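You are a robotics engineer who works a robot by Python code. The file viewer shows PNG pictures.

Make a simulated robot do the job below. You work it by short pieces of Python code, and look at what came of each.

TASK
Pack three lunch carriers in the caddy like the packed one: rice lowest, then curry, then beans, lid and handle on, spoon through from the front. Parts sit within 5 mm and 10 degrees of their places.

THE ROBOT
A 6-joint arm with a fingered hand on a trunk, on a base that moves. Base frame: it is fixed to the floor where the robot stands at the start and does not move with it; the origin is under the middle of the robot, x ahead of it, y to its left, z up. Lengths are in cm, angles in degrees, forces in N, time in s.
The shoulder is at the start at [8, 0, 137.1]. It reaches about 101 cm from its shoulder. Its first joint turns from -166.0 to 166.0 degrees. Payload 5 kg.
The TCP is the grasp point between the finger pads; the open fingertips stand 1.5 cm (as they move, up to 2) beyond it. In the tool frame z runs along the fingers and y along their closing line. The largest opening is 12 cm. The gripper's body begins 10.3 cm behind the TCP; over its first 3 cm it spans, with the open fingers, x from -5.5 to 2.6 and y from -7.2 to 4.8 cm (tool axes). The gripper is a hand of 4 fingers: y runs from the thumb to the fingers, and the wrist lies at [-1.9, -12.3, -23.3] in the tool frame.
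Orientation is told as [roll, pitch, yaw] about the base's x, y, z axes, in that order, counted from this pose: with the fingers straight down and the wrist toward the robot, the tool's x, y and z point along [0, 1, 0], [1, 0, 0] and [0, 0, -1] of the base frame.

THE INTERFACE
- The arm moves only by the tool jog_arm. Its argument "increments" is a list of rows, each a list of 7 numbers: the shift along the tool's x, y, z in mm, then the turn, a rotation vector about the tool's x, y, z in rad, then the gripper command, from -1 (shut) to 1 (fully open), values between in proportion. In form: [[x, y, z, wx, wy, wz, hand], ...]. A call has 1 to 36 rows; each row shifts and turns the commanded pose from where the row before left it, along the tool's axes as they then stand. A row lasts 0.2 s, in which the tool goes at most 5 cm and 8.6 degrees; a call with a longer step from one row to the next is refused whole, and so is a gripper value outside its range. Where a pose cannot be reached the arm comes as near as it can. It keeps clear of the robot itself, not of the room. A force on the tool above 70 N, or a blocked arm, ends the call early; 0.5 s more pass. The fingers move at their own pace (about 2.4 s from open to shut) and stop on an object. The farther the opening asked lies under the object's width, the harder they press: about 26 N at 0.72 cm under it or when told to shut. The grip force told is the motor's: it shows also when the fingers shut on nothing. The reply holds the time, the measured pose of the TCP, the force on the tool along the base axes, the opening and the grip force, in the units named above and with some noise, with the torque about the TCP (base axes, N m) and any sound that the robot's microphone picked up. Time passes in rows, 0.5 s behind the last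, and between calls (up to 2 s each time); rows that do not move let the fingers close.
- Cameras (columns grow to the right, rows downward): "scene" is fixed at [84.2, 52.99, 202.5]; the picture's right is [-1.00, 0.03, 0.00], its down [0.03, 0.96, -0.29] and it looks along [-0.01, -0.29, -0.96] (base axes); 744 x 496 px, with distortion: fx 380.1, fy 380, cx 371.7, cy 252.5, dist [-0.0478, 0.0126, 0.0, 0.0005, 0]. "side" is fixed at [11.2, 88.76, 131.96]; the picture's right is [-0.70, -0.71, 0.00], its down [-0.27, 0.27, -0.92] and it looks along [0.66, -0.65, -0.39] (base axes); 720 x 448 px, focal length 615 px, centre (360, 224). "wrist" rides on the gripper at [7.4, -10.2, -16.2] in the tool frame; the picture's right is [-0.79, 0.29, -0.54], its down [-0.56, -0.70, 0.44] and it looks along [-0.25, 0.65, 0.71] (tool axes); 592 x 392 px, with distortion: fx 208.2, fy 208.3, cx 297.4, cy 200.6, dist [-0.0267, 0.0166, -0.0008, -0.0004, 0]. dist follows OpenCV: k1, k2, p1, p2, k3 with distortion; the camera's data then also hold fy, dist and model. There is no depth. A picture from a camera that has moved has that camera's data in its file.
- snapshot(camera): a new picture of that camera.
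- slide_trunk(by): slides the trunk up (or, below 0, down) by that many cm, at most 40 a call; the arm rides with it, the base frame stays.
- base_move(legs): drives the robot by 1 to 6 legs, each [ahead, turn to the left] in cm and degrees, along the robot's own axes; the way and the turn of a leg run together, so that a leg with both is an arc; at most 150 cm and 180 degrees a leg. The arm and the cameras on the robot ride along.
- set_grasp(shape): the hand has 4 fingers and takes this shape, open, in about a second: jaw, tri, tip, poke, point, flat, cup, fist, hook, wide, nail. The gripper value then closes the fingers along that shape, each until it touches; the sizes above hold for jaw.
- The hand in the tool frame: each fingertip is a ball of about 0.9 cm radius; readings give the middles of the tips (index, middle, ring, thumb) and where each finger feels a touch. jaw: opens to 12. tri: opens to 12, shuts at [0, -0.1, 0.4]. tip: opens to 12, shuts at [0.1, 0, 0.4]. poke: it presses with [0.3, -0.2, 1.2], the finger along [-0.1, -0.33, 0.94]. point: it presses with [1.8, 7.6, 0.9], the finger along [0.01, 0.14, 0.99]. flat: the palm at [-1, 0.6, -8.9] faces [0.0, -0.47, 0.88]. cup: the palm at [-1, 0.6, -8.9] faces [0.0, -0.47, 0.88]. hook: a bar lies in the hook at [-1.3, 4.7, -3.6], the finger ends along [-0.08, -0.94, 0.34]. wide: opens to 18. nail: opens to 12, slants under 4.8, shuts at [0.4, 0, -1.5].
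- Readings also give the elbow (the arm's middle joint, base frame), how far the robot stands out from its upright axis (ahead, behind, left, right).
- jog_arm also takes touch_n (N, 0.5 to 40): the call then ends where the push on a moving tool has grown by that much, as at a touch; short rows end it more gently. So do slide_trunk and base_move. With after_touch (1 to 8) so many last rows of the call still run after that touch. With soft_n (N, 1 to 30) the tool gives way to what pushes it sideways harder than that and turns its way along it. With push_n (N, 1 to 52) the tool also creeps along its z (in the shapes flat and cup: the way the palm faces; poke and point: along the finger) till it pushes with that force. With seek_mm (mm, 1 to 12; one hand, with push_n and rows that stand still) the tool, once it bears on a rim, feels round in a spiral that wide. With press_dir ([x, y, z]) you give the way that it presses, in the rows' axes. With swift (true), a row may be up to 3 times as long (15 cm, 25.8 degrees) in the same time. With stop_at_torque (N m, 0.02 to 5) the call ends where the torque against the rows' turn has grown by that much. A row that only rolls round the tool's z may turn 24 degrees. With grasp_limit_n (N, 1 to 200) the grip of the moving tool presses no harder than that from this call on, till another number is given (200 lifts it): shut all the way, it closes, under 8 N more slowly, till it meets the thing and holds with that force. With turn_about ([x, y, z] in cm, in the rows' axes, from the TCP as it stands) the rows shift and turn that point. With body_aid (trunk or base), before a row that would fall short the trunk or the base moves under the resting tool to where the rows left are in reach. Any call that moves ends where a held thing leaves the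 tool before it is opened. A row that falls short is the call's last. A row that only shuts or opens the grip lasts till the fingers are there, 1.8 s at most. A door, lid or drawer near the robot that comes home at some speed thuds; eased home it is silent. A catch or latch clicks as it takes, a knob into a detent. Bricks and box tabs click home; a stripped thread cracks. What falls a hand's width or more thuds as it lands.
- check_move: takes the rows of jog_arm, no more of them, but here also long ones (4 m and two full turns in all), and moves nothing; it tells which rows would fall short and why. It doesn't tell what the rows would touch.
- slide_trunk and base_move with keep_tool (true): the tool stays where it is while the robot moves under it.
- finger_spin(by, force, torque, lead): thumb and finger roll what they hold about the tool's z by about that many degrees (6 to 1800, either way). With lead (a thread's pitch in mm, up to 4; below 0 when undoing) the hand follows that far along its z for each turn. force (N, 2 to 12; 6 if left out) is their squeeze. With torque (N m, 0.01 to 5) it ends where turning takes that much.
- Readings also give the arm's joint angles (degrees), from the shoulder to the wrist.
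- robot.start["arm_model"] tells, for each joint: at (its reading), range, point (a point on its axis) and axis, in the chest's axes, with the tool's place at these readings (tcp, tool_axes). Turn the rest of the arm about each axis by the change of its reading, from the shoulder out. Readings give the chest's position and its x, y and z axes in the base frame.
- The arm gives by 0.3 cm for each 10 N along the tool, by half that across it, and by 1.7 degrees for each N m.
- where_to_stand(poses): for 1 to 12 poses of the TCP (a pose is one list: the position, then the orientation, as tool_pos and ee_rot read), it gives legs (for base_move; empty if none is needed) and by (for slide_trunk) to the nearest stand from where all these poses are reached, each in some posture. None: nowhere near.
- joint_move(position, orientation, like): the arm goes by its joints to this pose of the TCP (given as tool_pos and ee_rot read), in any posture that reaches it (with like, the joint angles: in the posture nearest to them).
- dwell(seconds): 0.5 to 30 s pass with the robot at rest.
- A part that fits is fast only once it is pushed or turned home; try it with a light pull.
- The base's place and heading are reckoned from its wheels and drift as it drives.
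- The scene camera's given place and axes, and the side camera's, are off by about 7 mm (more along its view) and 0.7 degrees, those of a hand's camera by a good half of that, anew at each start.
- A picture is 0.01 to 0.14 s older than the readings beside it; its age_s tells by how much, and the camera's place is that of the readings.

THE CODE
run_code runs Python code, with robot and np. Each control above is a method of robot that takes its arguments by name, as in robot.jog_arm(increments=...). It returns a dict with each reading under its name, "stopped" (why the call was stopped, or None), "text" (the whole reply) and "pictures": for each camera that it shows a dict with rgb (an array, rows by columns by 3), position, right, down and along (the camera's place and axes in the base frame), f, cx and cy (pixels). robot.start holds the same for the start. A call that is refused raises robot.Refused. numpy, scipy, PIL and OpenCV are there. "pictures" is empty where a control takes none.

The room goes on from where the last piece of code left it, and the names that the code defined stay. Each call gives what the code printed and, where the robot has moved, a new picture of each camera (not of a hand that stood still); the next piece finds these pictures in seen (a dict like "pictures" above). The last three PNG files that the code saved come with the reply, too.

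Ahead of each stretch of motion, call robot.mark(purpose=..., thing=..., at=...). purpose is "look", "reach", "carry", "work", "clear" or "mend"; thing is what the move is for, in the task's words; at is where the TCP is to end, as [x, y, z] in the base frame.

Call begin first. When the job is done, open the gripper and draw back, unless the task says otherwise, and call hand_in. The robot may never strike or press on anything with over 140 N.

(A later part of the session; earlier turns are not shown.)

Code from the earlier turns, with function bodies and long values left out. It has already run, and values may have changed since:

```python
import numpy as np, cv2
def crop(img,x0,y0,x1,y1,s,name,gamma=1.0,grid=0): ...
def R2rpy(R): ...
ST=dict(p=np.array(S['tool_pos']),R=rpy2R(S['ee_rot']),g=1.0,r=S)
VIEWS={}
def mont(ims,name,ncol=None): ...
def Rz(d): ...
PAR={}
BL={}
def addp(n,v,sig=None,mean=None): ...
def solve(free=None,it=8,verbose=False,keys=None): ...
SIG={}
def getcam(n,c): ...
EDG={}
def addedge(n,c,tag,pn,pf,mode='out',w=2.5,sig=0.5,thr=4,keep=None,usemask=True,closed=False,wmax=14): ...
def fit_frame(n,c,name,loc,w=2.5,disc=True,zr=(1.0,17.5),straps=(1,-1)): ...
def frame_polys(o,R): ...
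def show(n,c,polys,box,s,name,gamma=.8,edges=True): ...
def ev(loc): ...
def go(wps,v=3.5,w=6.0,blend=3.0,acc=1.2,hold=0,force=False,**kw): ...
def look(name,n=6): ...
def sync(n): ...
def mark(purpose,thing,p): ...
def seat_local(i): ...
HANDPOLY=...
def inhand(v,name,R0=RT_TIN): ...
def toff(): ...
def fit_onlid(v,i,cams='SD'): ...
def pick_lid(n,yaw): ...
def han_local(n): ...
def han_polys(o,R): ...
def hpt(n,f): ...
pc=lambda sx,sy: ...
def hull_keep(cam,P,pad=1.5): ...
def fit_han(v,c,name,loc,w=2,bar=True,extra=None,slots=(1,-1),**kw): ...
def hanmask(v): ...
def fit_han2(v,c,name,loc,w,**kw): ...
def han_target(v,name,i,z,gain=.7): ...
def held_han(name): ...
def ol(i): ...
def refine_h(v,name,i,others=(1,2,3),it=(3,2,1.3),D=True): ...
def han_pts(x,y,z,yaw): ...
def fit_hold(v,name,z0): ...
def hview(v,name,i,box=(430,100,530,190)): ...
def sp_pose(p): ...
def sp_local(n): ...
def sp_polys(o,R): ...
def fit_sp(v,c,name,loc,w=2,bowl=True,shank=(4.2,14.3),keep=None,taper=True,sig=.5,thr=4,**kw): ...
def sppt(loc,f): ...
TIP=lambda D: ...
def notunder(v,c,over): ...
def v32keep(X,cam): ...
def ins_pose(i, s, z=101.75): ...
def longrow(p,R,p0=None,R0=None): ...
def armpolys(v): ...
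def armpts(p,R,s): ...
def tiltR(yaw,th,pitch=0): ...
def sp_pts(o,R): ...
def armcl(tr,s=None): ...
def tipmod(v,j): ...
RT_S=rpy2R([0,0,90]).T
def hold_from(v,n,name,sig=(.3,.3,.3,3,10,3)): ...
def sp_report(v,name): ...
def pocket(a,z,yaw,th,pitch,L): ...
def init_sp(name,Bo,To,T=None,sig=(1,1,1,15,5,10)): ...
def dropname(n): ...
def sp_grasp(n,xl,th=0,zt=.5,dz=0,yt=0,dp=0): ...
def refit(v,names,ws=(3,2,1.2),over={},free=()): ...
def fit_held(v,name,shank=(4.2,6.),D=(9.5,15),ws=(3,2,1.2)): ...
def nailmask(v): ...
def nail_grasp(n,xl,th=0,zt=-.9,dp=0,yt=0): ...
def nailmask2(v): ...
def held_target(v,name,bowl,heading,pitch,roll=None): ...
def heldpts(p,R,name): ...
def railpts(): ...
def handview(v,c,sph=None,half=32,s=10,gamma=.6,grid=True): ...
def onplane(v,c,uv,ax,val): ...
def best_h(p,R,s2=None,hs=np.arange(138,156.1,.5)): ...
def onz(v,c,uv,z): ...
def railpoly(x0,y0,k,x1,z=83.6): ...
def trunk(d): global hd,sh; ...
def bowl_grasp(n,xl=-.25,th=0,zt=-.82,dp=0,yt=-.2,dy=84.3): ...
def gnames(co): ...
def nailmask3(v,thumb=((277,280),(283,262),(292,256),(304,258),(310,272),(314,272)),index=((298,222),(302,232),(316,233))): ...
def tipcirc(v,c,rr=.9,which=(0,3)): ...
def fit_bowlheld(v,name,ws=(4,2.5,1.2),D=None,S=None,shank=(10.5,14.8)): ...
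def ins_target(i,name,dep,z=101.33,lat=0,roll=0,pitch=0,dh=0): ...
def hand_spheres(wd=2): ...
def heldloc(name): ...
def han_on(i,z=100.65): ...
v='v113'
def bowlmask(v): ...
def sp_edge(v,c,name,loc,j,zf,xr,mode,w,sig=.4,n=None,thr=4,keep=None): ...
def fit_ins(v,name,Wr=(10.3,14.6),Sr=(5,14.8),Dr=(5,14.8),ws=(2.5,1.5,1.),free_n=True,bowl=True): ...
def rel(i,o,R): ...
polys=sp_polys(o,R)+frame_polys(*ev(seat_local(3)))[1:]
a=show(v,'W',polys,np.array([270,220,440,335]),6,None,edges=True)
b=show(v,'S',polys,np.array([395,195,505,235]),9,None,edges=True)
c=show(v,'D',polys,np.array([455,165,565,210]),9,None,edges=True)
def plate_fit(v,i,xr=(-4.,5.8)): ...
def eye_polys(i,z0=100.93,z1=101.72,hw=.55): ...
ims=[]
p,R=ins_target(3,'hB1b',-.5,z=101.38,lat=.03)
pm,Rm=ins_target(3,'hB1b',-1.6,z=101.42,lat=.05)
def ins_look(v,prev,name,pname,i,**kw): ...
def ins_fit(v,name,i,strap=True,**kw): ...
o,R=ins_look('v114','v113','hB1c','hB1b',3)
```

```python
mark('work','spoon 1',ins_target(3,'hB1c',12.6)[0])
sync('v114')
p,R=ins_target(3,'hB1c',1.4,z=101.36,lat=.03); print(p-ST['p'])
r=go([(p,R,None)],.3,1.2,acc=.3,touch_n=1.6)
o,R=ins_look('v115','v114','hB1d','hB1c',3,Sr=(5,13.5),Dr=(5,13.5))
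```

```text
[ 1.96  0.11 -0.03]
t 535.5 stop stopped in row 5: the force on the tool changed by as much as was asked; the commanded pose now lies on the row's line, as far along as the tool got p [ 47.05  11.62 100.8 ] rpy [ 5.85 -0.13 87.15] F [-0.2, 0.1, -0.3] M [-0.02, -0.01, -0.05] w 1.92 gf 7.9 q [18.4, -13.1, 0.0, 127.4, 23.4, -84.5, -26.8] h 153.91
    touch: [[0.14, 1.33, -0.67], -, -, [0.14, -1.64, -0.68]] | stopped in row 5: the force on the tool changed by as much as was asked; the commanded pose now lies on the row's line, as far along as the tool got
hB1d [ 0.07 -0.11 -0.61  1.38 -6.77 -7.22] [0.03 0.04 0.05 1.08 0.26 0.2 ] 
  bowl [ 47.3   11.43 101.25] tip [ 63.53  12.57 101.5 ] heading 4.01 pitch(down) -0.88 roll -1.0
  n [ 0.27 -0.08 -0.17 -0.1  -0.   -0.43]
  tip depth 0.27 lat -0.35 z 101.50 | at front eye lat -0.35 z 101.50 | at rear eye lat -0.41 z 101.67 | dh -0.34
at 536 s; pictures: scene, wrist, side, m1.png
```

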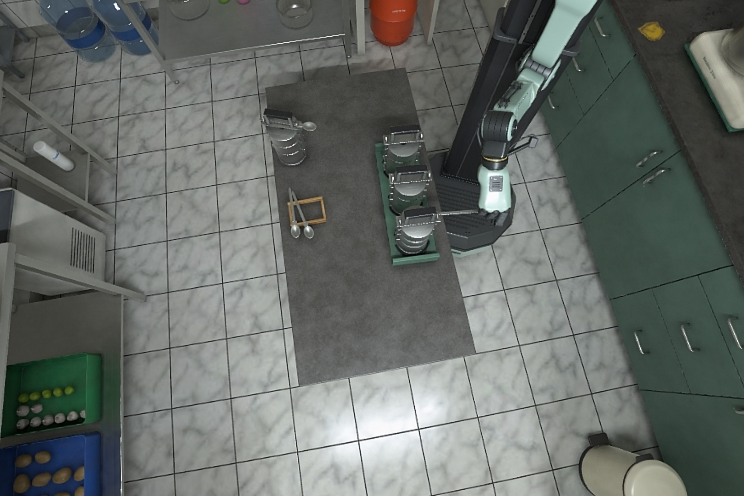

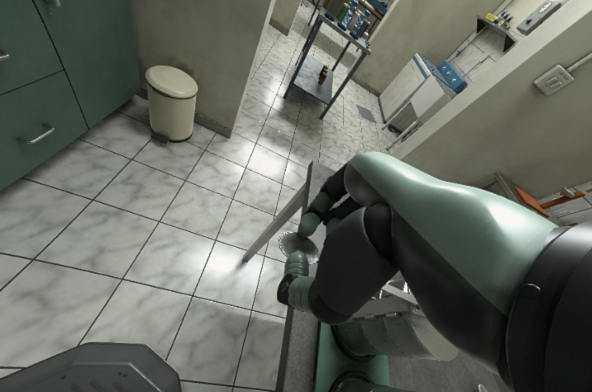

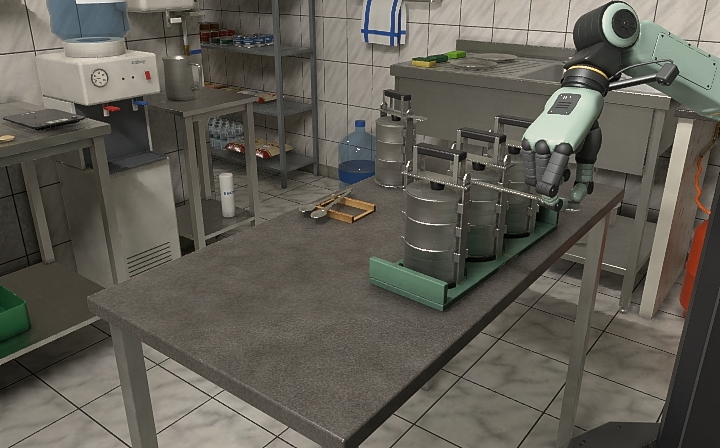

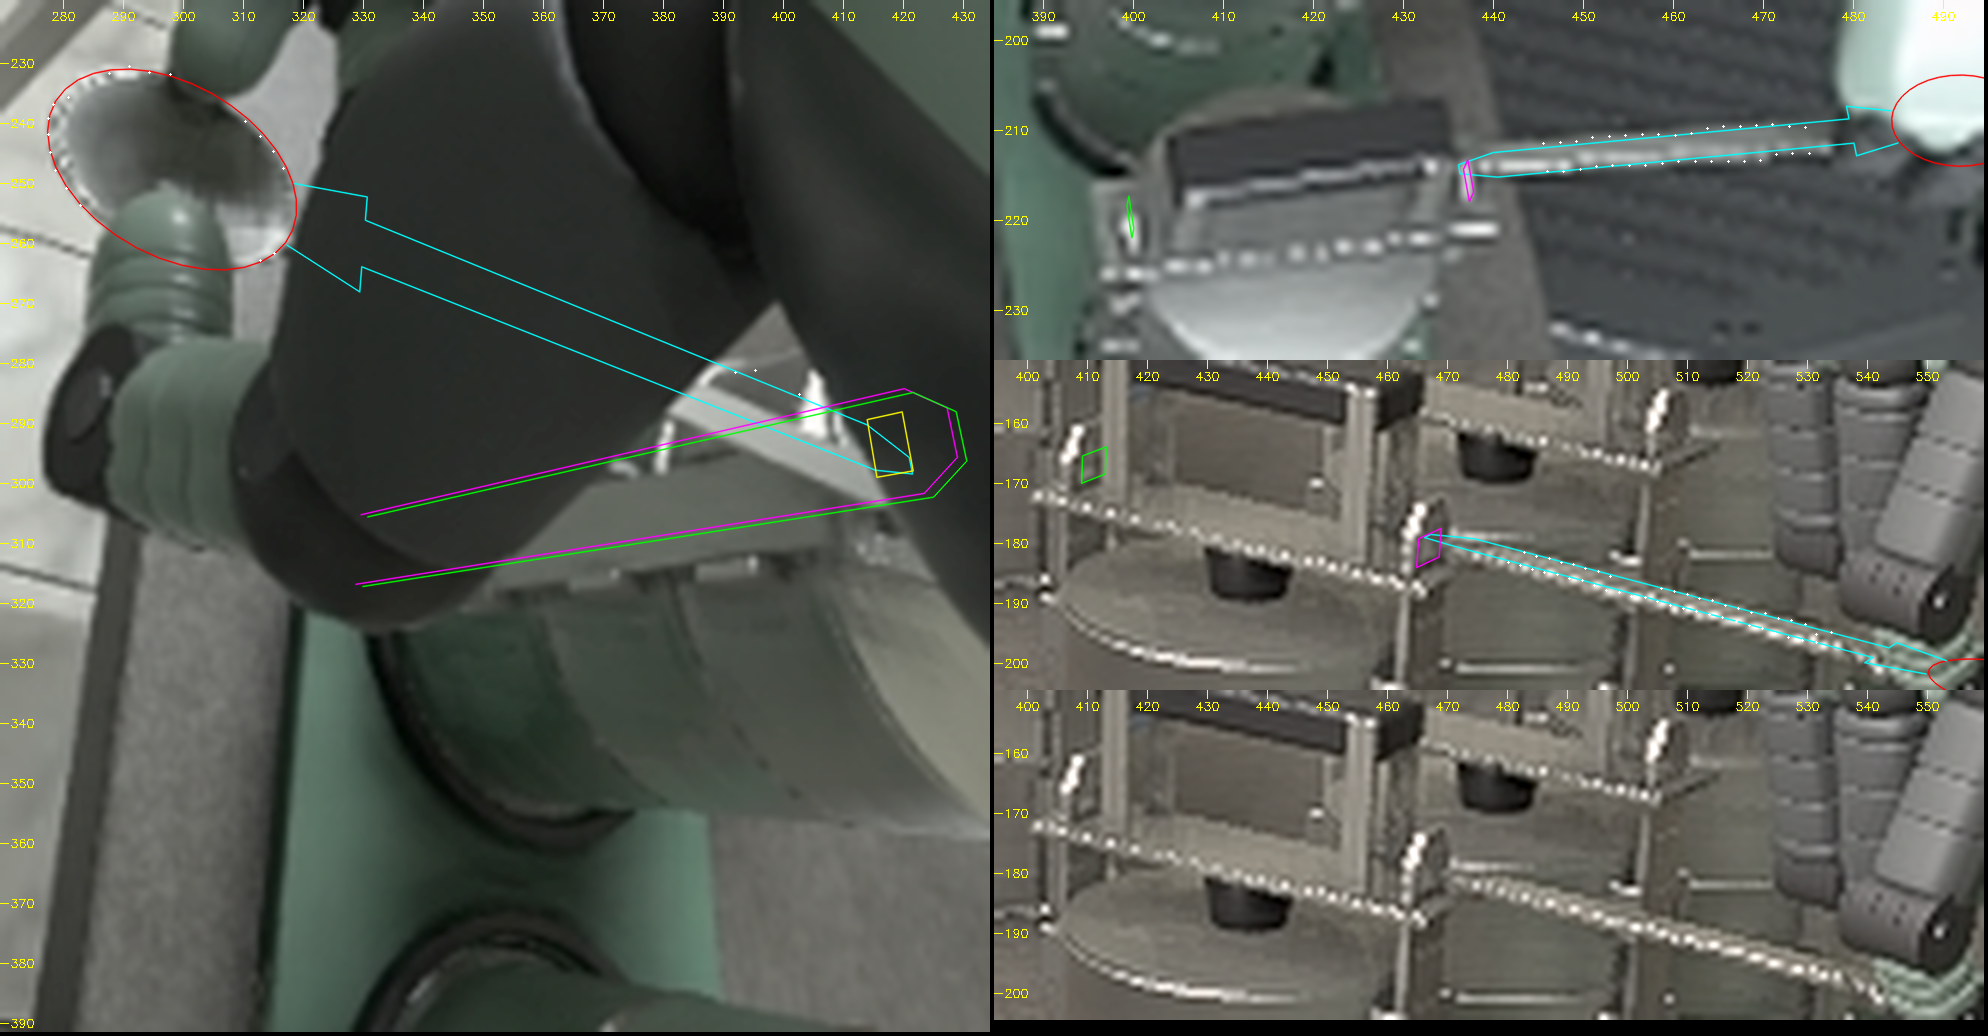

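```python
cands=[]
for n in VIEWS:
    try: cam=getcam(n,'W')
    except Exception: continue
    for i in (1,2,3):
        g=PAR[f'G{i}']; Rg=Rz(g[2])
        for s in (-1,1):
            X=np.r_[g[:2],101.3]+Rg@[s*5.4,0,0]; d=X-cam.C; D_=np.linalg.norm(d); q=cam.R@d
            if q[2]<3: continue
            u=cam.proj(X[None])[0]
            if not(10<u[0]<582 and 10<u[1]<382) or np.hypot(q[0],q[1])>1.8*q[2]: continue
            m=np.zeros((392,592),np.uint8); cv2.fillPoly(m,[HANDPOLY],1)
            if m[int(u[1]),int(u[0])]: continue
            cands.append((round(float(abs(d@Rg[:,0])/D_/q[2]*208),1),n,i,s,u.round()))
cands.sort(key=lambda c:-c[0]); print(cands[:40])
```

```text
[(7.1, 'v44', 2, -1, array([371., 144.])), (6.3, 'v21', 1, 1, array([365., 147.])), (6.0, 'v6', 2, 1, array([228., 138.])), (6.0, 'v9', 3, 1, array([225., 140.])), (6.0, 'v40', 3, -1, array([367., 143.])), (5.7, 'v0', 2, -1, array([132.,  64.])), (5.6, 'v0', 1, -1, array([240., 135.])), (5.4, 'v0', 2, 1, array([188.,  41.])), (5.3, 'v6', 3, 1, array([120.,  44.])), (5.2, 'v0', 1, 1, array([266., 100.])), (5.2, 'v5', 2, 1, array([219., 152.])), (5.2, 'v8', 3, 1, array([220., 153.])), (5.1, 'v85', 3, 1, array([196., 163.])), (5.0, 'v81', 2, 1, array([198., 160.])), (4.9, 'v44', 3, 1, array([439., 141.])), (4.9, 'v75', 1, -1, array([249., 261.])), (4.9, 'v76', 1, -1, array([249., 261.])), (4.9, 'v77', 1, -1, array([249., 261.])), (4.8, 'v81', 3, 1, array([73., 76.])), (4.6, 'v5', 3, 1, array([118.,  67.])), (4.6, 'v71', 2, -1, array([246., 249.])), (4.6, 'v75', 2, 1, array([297., 141.])), (4.5, 'v76', 2, 1, array([297., 142.])), (4.5, 'v77', 2, 1, array([297., 142.])), (4.4, 'v66', 3, -1, array([249., 245.])), (4.4, 'v70', 2, -1, array([243., 248.])), (4.4, 'v81', 1, 1, array([292., 223.])),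 (4.3, 'v65', 3, -1, array([248., 245.])), (4.3, 'v70', 3, 1, array([304., 144.])), (4.3, 'v71', 3, 1, array([305., 144.])), (4.3, 'v84', 3, 1, array([193., 175.])), (4.2, 'v9', 1, 1, array([392., 283.])), (4.2, 'v12', 2, 1, array([393., 282.])), (4.2, 'v80', 2, 1, array([193., 174.])), (4.1, 'v80', 3, 1, array([ 79., 100.])), (4.0, 'v6', 2, -1, array([136., 194.])), (3.9, 'v9', 3, -1, array([132., 199.])), (3.8, 'v80', 1, 1, array([279., 231.])), (3.8, 'v84', 2, 1, array([282., 230.])), (3.8, 'v89', 3, 1, array([283., 230.]))]
at 536 s; pictures: none, as the robot has not moved
```

```python
from scipy.ndimage import map_coordinates
def strapface(n,c,i,s,sc=70,zr=(99.6,103.2),yr=1.6,gamma=.8):
    cam=getcam(n,c); g=PAR[f'G{i}']; Rg=Rz(g[2]); o=np.r_[g[:2],0]
    side=np.sign((Rg.T@(cam.C-o))[0]-s*5.4); x=s*5.4+side*.12
    ys_=np.arange(yr,-yr,-1/sc); zs_=np.arange(zr[1],zr[0],-1/sc); Y,Z=np.meshgrid(ys_,zs_)
    uv=cam.proj(o+np.stack([0*Y.ravel()+x,Y.ravel(),Z.ravel()],1)@Rg.T)
    im=np.stack([map_coordinates(cam.img[...,k].astype(float),[uv[:,1],uv[:,0]],order=3,mode='nearest') for k in range(3)],-1).reshape(*Y.shape,3)
    lo,hi=np.percentile(im,[2,92]); im=np.ascontiguousarray((255*np.clip((im-lo)/(hi-lo),0,1)**gamma).astype(np.uint8))
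    for z in np.arange(np.ceil(zr[0]*2)/2,zr[1],.5):
        yy=int((zr[1]-z)*sc); cv2.line(im,(0,yy),(10,yy),(255,255,0),1); cv2.putText(im,f'{z:.1f}',(10,yy+4),0,.35,(255,255,0),1)
    for y in (-1,-.5,0,.5,1): xx=int((yr-y)*sc); cv2.line(im,(xx,0),(xx,12),(255,255,0),1)
    for y in (-.55,.55):
        for z in (100.93,101.72): cv2.circle(im,(int((yr-y)*sc),int((zr[1]-z)*sc)),2,(255,0,0),-1)
    cv2.putText(im,f'{n} {i} {s}',(60,im.shape[0]-6),0,.45,(0,255,255),1); return im
num=lambda n:int(''.join(ch for ch in n if ch.isdigit()) or 0)
sel=[c for c in cands if num(c[1])>=20][:24]
mont([strapface(c[1],'W',c[2],c[3]) for c in sel],'m1.png',8)
```

```text
at 536 s; pictures: m1.png
```

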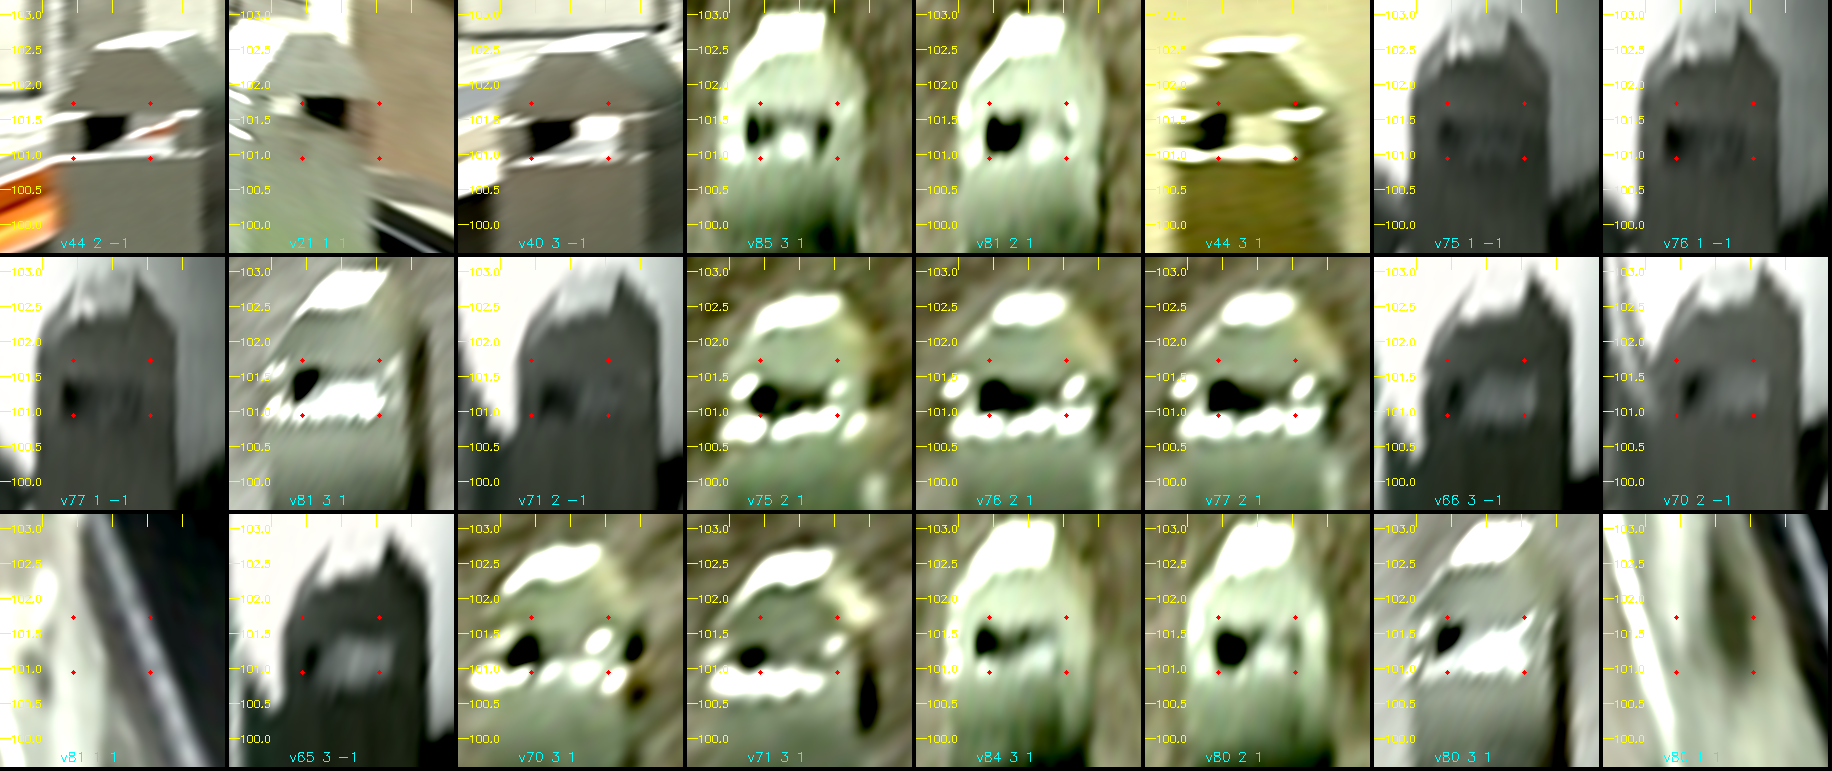

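```python
def ab(c,bx,s,vs,gamma=.75): return [show(n,c,[],np.array(bx),s,None,edges=False,gamma=gamma) for n in vs]
mont(ab('D',[452,165,492,195],24,['v114','v115'])+ab('S',[418,200,458,230],24,['v114','v115']),'m1.png',2)
mont(ab('W',[365,265,435,325],14,['v114','v115']),'m2.png',2)
for n in ('v114','v115'): plate_fit(n,3)
```

```text
PL3 [  0.05 100.74  -0.57  -0.18] [0.02 0.02 0.41 0.29]
PL3 [  0.02 100.74  -0.24  -0.17] [0.02 0.01 0.36 0.25]
at 536 s; pictures: m1.png, m2.png
```

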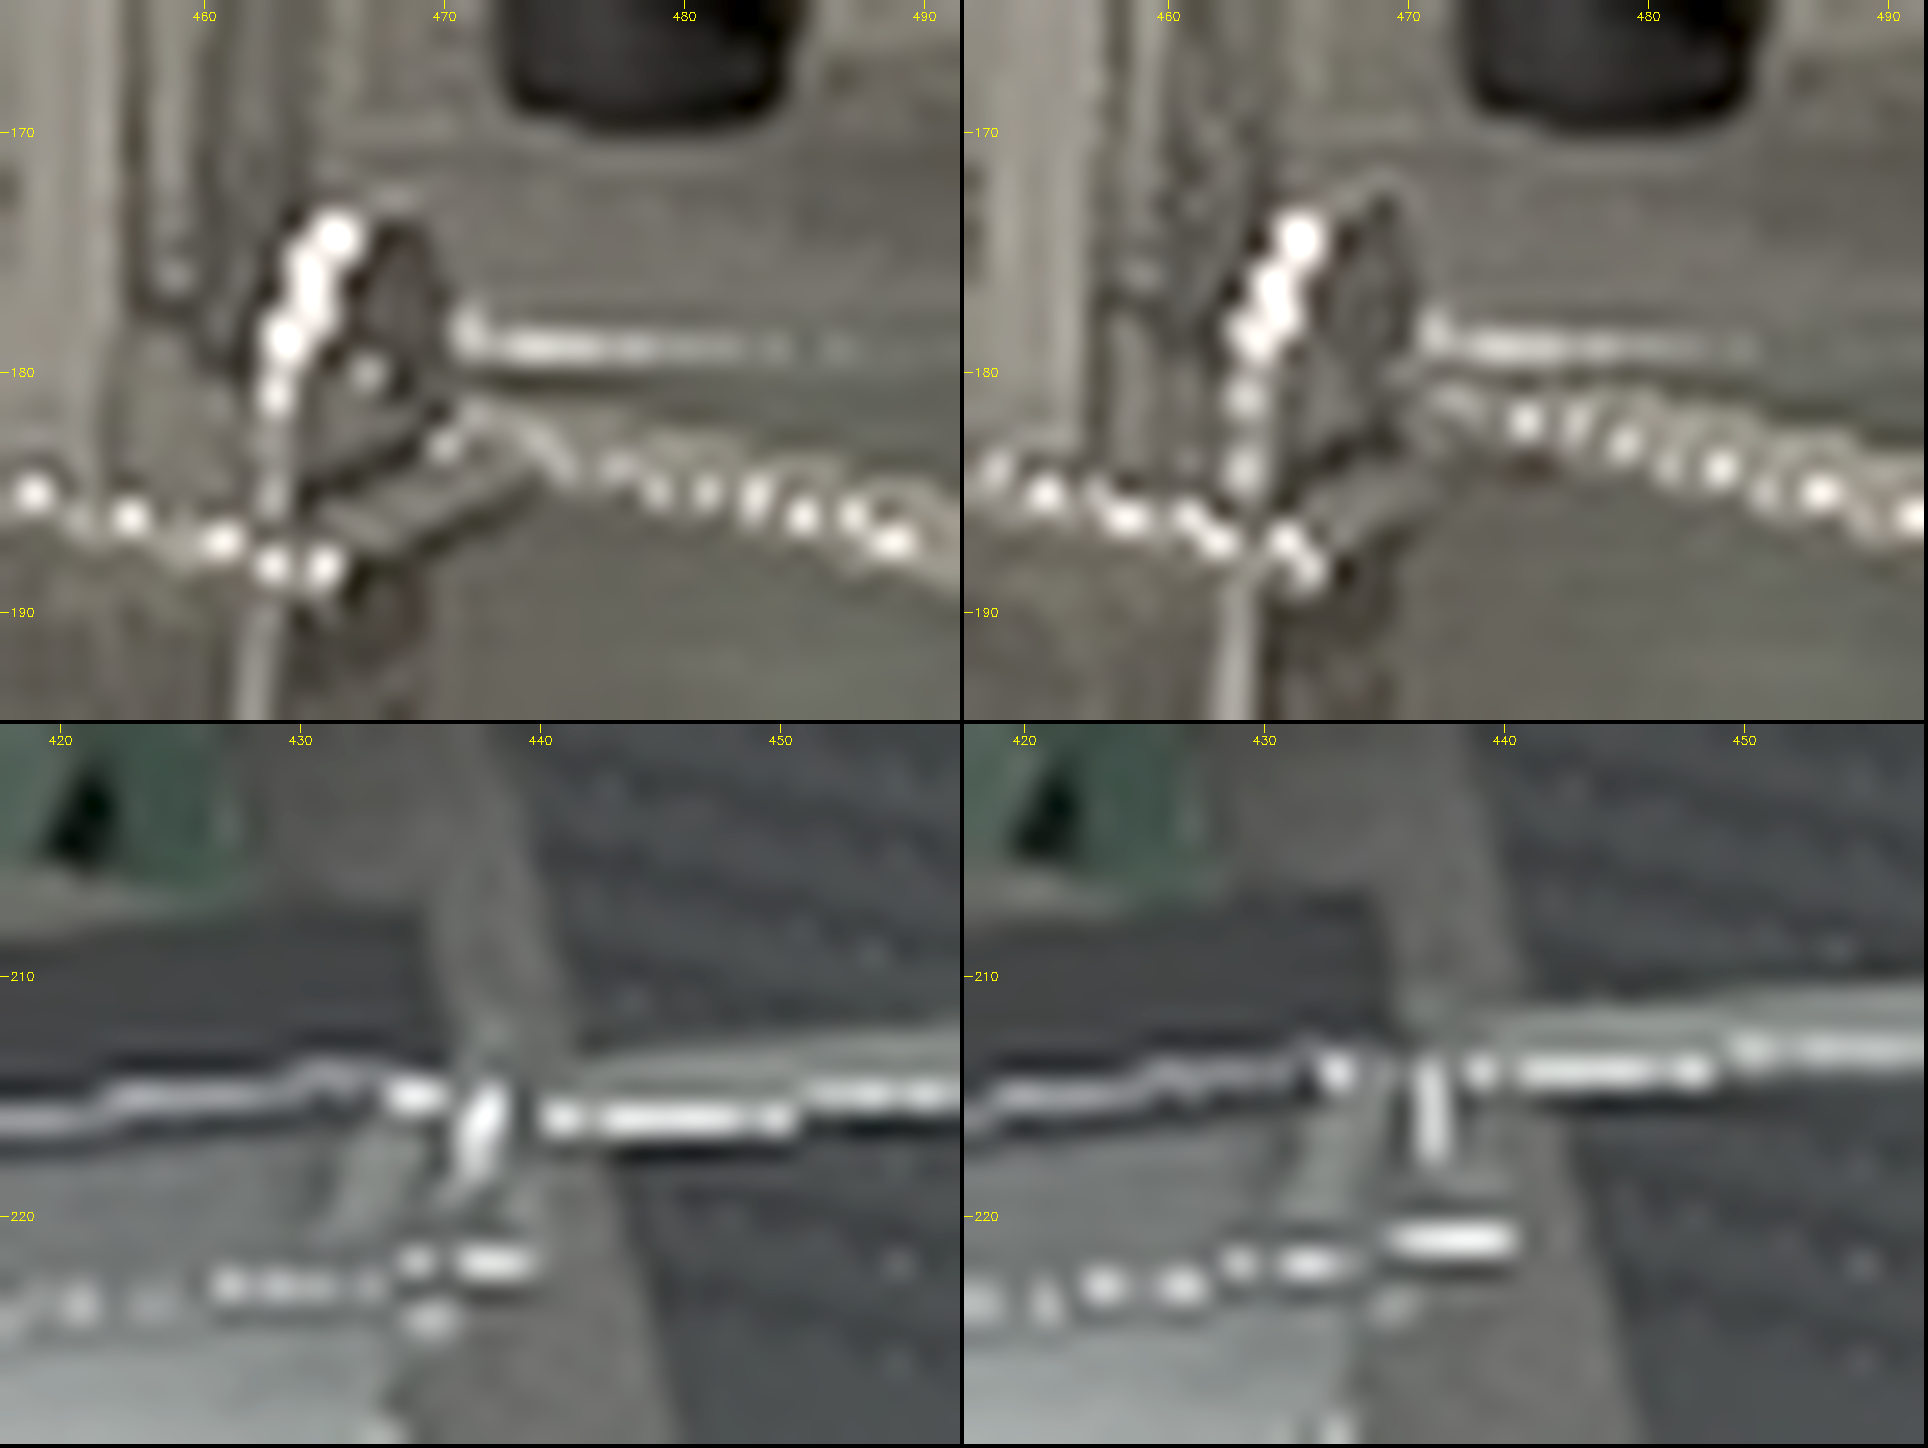

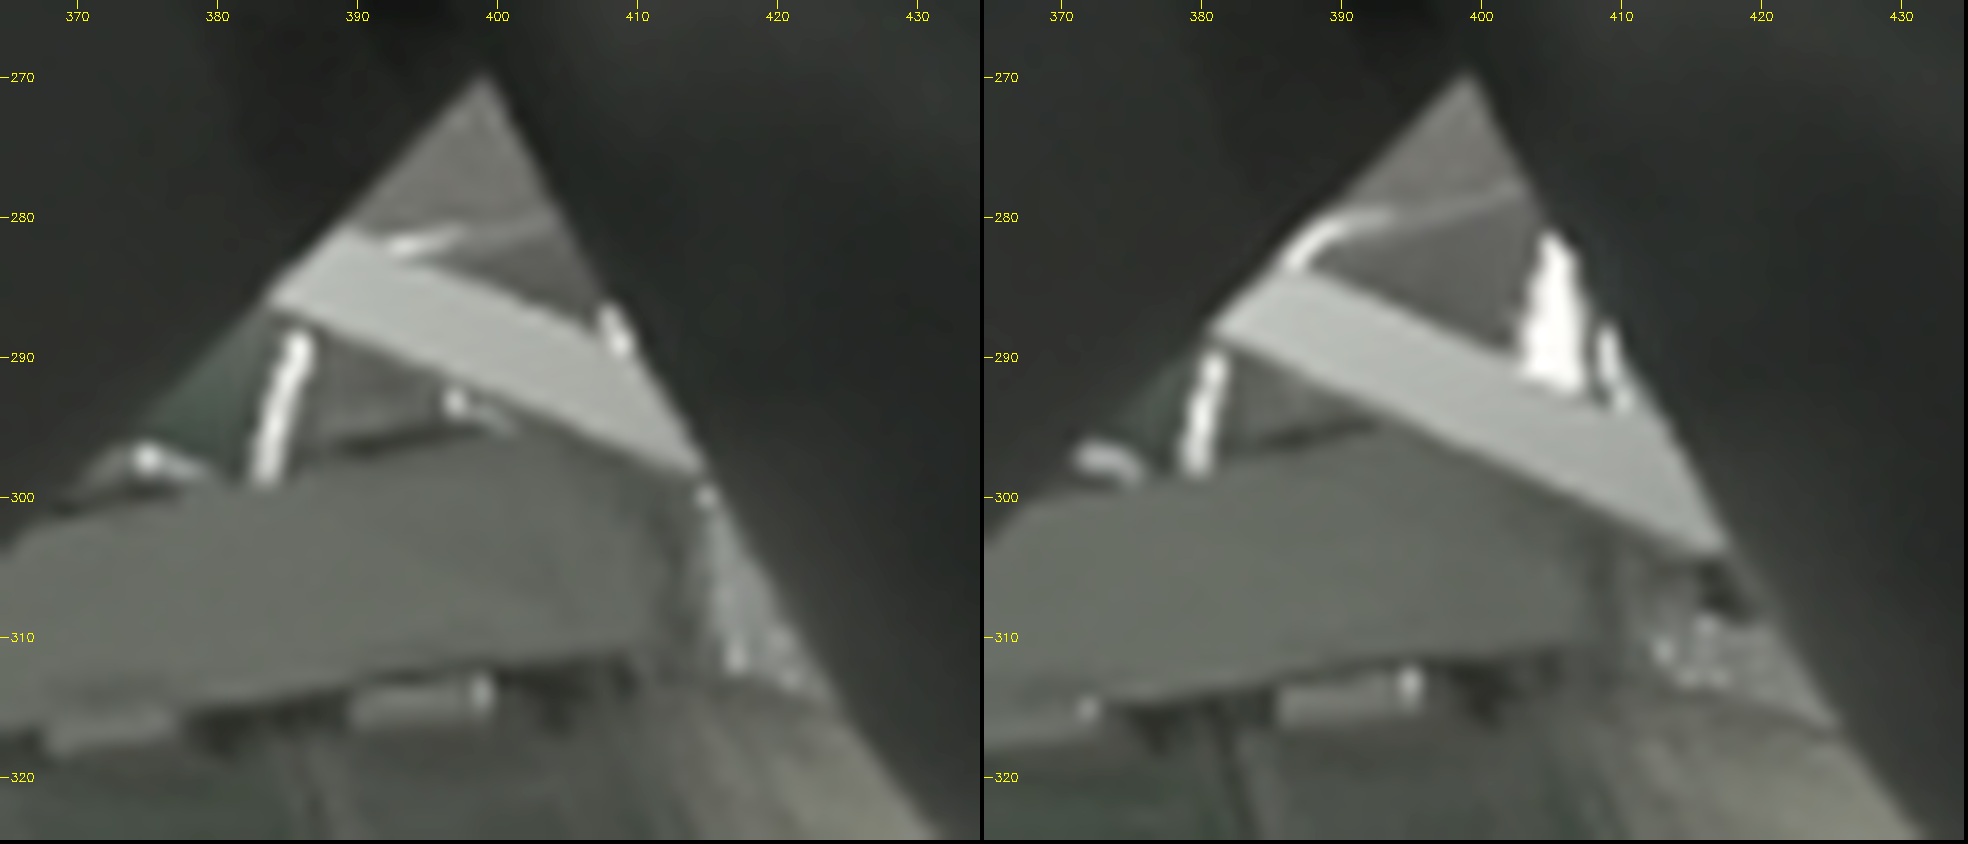

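```python
v='v115'
for k in [k for k in BL if k[0]=='edge' and k[1]==v]: BL.pop(k); EDG.pop(k,None)
G3old=PAR['G3'].copy()
# freeze the old frame pose in its old constraints by giving the moved frame its own parameters
addp('G3n',G3old+[.1,-.1,1.5],[.2,.2,2.5])
def seat_loc(name): return [name,'zs'],lambda f,z:(np.array([f[0],f[1],z[0]]),Rz(f[2]))
addp('n_'+v,PAR['n_v114'].copy(),[.04,.04,.04,.05,.05,.05])
for w in (2.5,1.5,1.2):
    fit_frame(v,'W','G3n',seat_loc('G3n'),w,disc=False,zr=(3,16),straps=(-1,))
    fit_frame(v,'D','G3n',seat_loc('G3n'),1.2,disc=False,zr=(2,16),straps=(-1,))
    solve(['G3n'],it=3)
print(G3old,PAR['G3n'],SIG['G3n'])
def plate_fit(v,i,xr=(-4.,5.8),g=None):
    g=PAR[f'G{i}'].copy() if g is None else g; nm=f'PL{i}'
    for k in [k for k in BL if k[0]=='edge' and k[3]==nm]: BL.pop(k); EDG.pop(k,None)
    addp(nm,[0,100.7,0,0],[.5,.5,3.,1.]); xx=np.linspace(*xr,30)
    def pf(q,y=1.67-.03): return np.r_[g[:2],0]+np.stack([xx,y+q[0]+xx*np.radians(q[2]),q[1]-.03+xx*np.radians(q[3])],1)@Rz(g[2]).T
    for w in (1.5,1.):
        for c in 'SD': addedge(v,c,nm,[nm],pf,'bright',w,sig=.35)
        solve([nm],it=3)
    print(v,nm,PAR[nm],SIG[nm])
for n in ('v113','v114','v115'): plate_fit(n,3,xr=(-6,6))
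addp('hB1d',PAR['hB1c']+[.1,0,0,0,-.5,2.],[.15,.1,.1,2,2,2])
o,R=fit_ins(v,'hB1d',Sr=(5,14.5),Dr=(5,14.5)); rel(3,o,R)
polys=sp_polys(o,R)+frame_polys(*ev(seat_loc('G3n')))[1:]
a=show(v,'W',polys,np.array([270,220,435,392]),6,None,edges=True)
b=show(v,'D',polys,np.array([400,150,500,255]),10,None,edges=True)
mont([a[:,:990],b[:,:990]],'m1.png')
```

```text
[68.74 13.32  4.35] [68.85 13.13  4.84] [0.02 0.1  1.08]
v113 PL3 [  0.04 100.73  -0.38  -0.12] [0.03 0.02 0.52 0.34]
v114 PL3 [  0.04 100.73  -0.39  -0.12] [0.03 0.02 0.52 0.34]
v115 PL3 [ -0.08 100.73   0.94  -0.16] [0.03 0.02 0.52 0.34]
hB1d [ 0.13 -0.11 -0.64  0.57 -5.68 -5.22] [0.03 0.03 0.04 0.99 0.18 0.14] 
  bowl [ 47.22  11.71 101.39] tip [ 63.49  12.3  101.36] heading 2.09 pitch(down) 0.12 roll -0.3
  n [ 0.25  0.19 -0.06 -0.1  -0.05 -0.3 ]
  tip depth 0.20 lat -0.62 z 101.36 | at front eye lat -0.61 z 101.36 | at rear eye lat -1.04 z 101.34 | dh -2.26
at 536 s; pictures: m1.png
```

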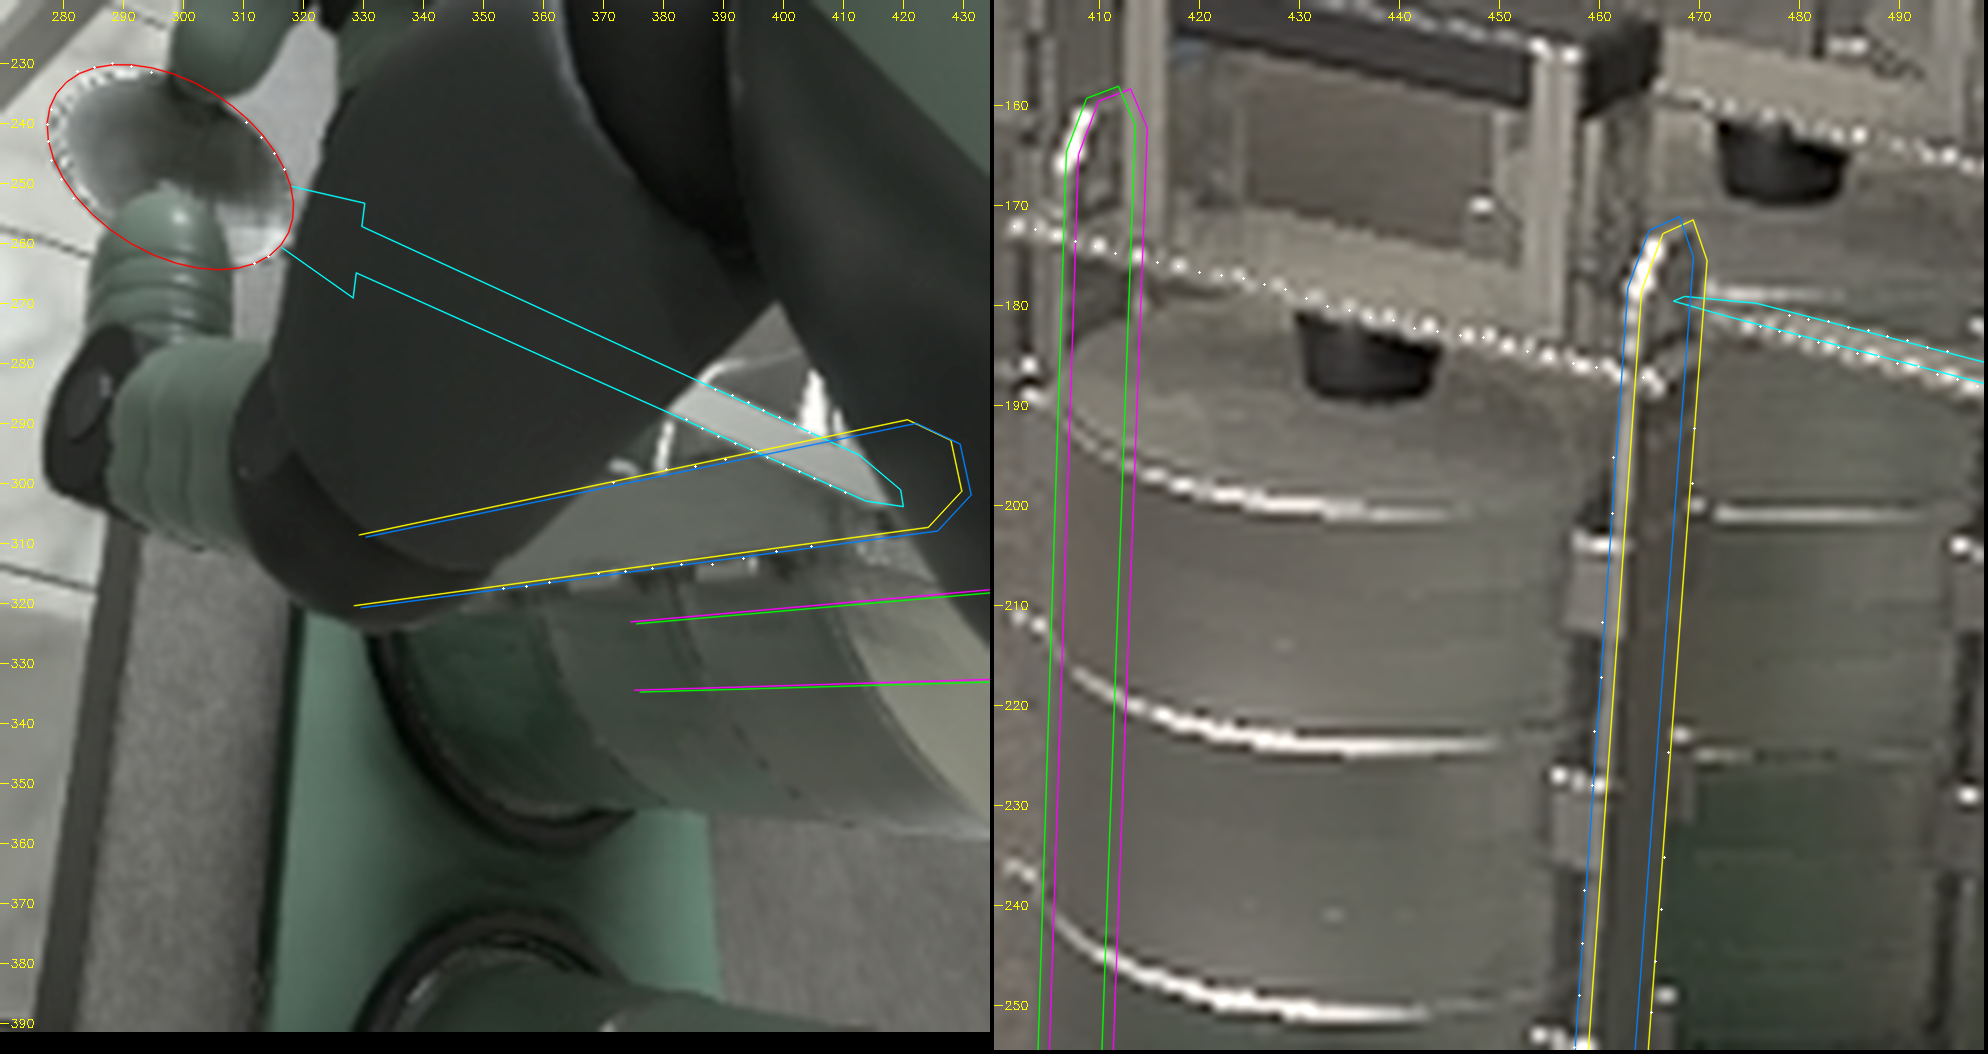

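```python
print(PAR['PK'],PAR['PZ'],PAR['zs'])
g=PAR['PK']; X=np.r_[g[:2],100.]+Rz(g[2])@[-5.4,0,0]; cs=[]
for n in VIEWS:
    try: cam=getcam(n,'W')
    except Exception: continue
    d=X-cam.C; q=cam.R@d
    if q[2]<3 or np.hypot(q[0],q[1])>1.8*q[2]: continue
    u=cam.proj(X[None])[0]
    if not(10<u[0]<582 and 10<u[1]<382): continue
    m=np.zeros((392,592),np.uint8); cv2.fillPoly(m,[HANDPOLY],1)
    if m[int(u[1]),int(u[0])]: continue
    cs.append((round(208/q[2],1),n,u.round(),np.round(d)))
cs.sort(key=lambda c:-c[0]); print(cs[:10])
ims=[]
for c in cs[:6]:
    u=c[2].astype(int); x0=int(np.clip(u[0]-45,0,592-90)); y0=int(np.clip(u[1]-45,0,392-90)); ims.append(crop(getcam(c[1],'W').img,x0,y0,x0+90,y0+90,7,None,.8,10))
mont(ims,'m1.png',3)
```

```text
[108.92 -21.38 -12.  ] [82.23 88.61 93.19 97.18] [83.05]
[(np.float64(18.2), 'v86', array([228.,  53.]), array([11.,  6., -7.])), (np.float64(11.6), 'v93', array([512., 111.]), array([  8., -26.,  -2.])), (np.float64(10.5), 'v94', array([479., 131.]), array([  8., -26.,  -4.])), (np.float64(10.5), 'v96', array([500.,  77.]), array([  7., -29.,  -1.])), (np.float64(10.4), 'v92', array([477., 131.]), array([  8., -26.,  -5.])), (np.float64(10.4), 'v95', array([499.,  75.]), array([  8., -29.,  -1.])), (np.float64(10.4), 'v101', array([565.,  94.]), array([  8., -33.,  -1.])), (np.float64(10.4), 'v102', array([563.,  93.]), array([  8., -33.,  -1.])), (np.float64(10.0), 'v32', array([526., 108.]), array([ 20., -25.,  -4.])), (np.float64(9.9), 'v103', array([545., 105.]), array([  8., -33.,  -2.]))]
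at 536 s; pictures: m1.png
```

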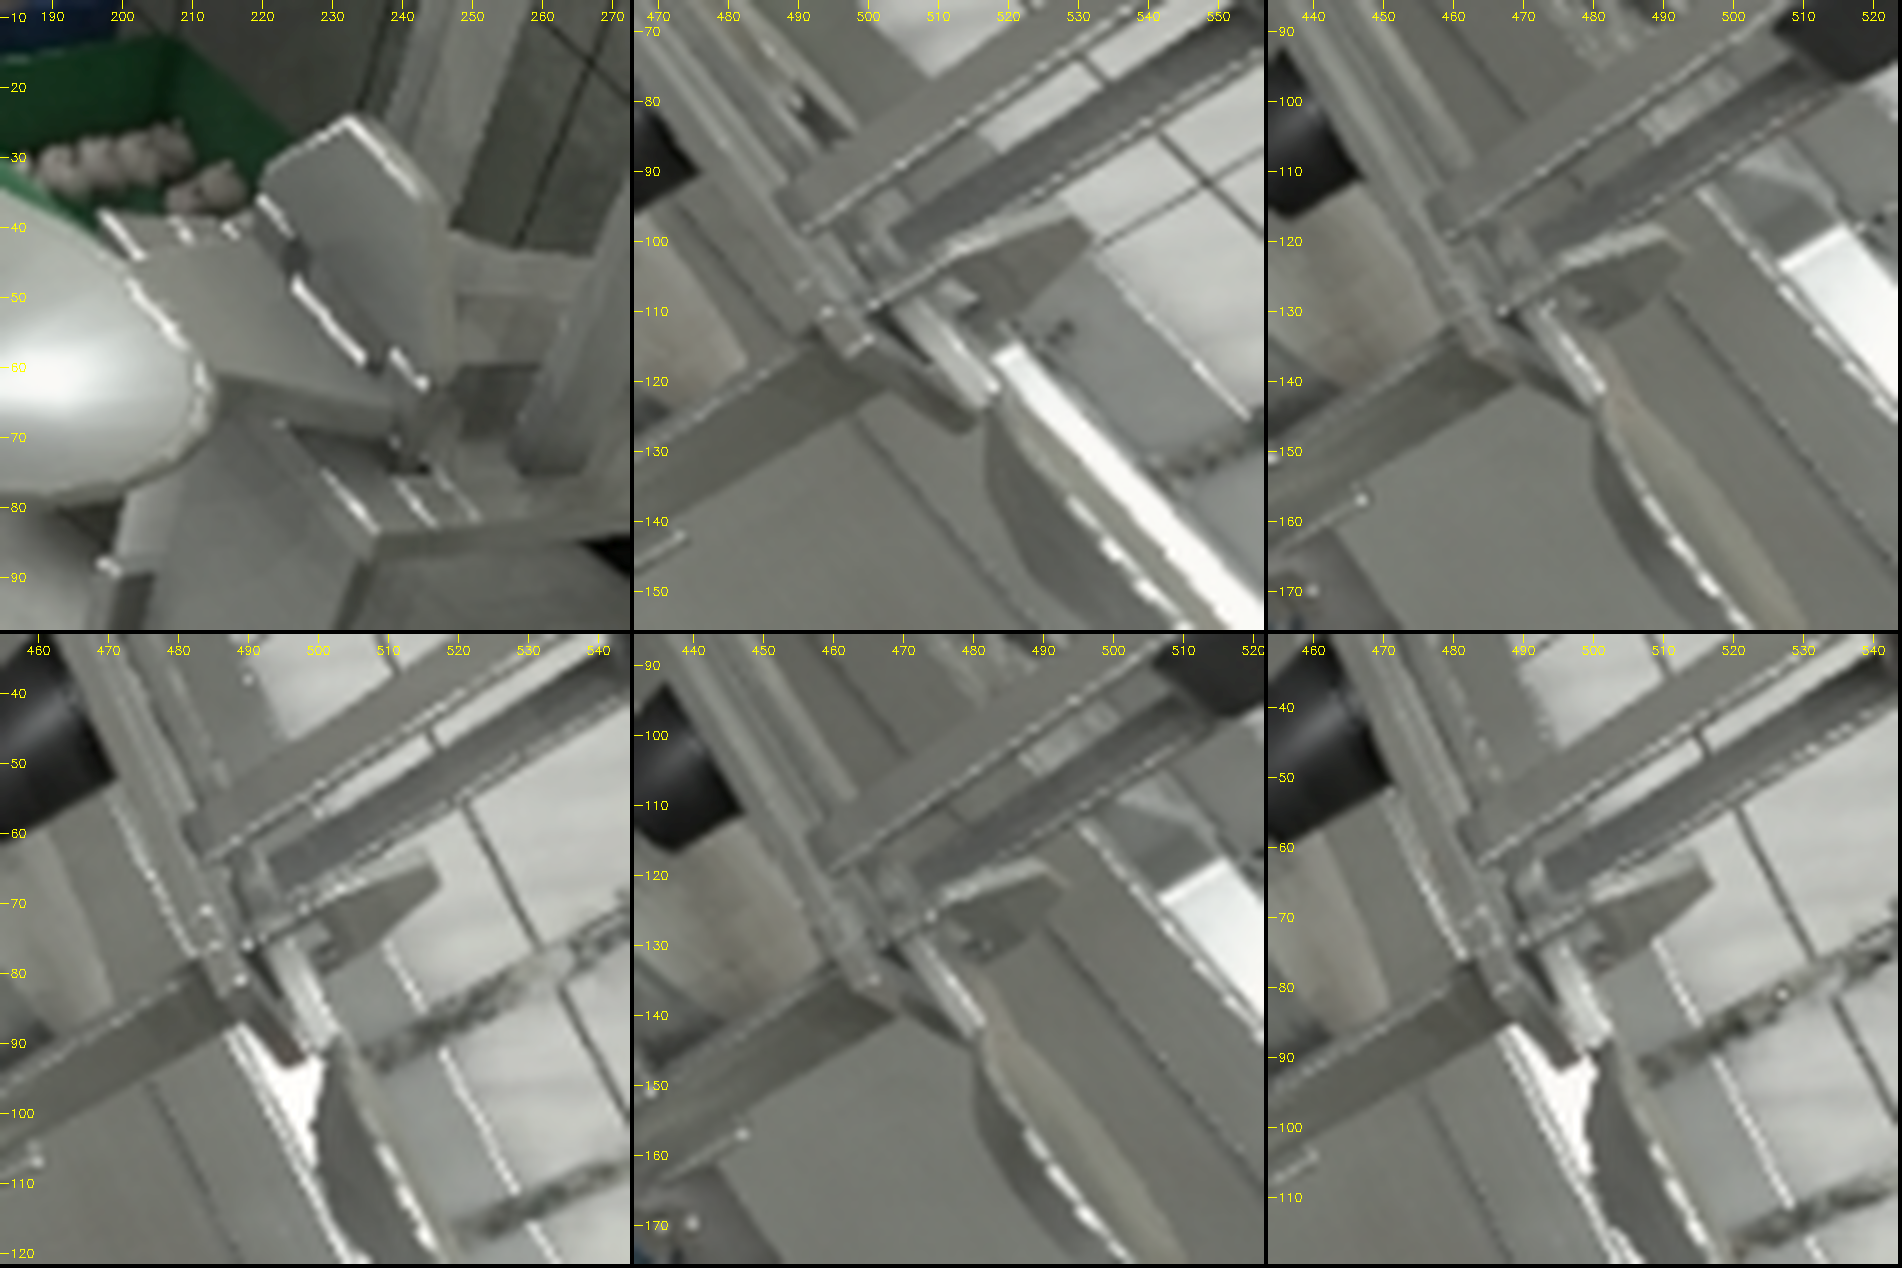

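```python
def resamp(n,c,o,e1,e2,r1,r2,sc=150,gamma=.9,lab=''):
    cam=getcam(n,c); a1=np.arange(r1[0],r1[1],1/sc); a2=np.arange(r2[1],r2[0],-1/sc); A1,A2=np.meshgrid(a1,a2)
    uv=cam.proj(o+np.outer(A1.ravel(),e1)+np.outer(A2.ravel(),e2))
    im=np.stack([map_coordinates(cam.img[...,k].astype(float),[uv[:,1],uv[:,0]],order=3,mode='nearest') for k in range(3)],-1).reshape(*A1.shape,3)
    lo,hi=np.percentile(im,[1,93]); im=np.ascontiguousarray((255*np.clip((im-lo)/(hi-lo),0,1)**gamma).astype(np.uint8))
    for z in np.arange(np.ceil(r2[0]*5)/5,r2[1],.2):
        yy=int((r2[1]-z)*sc); cv2.line(im,(0,yy),(10,yy),(255,255,0),1); cv2.putText(im,f'{z:.1f}',(10,yy+4),0,.4,(255,255,0),1)
    for x in np.arange(np.ceil(r1[0]*2)/2,r1[1],.5):
        xx=int((x-r1[0])*sc); cv2.line(im,(xx,0),(xx,10),(255,255,0),1); cv2.putText(im,f'{x:.1f}',(xx-12,22),0,.4,(255,255,0),1)
    cv2.putText(im,n+lab,(70,im.shape[0]-6),0,.5,(0,255,255),1); return im
g=PAR['PK']; Rg=Rz(g[2]); o=np.r_[g[:2],0]; Z=np.array([0,0,1.])
ims=[resamp(n,'W',o+Rg@[0,.9,0],-Rg[:,0],Z,(3.5,8.),(98.6,102.2),140) for n in('v93','v96','v101')]
ims+=[resamp('v86','W',o+Rg@[x,0,0],-Rg[:,1],Z,(-2.2,2.2),(98.6,102.2),140,lab=f' x={x}') for x in(-5.52,)]
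ims+=[resamp(n,'W',o+Rg@[0,.9,0],-Rg[:,0],Z,(-8.,-3.5),(98.6,102.2),140) for n in('v93','v101')]
mont(ims,'m1.png',3)
```

```text
at 536 s; pictures: m1.png
```

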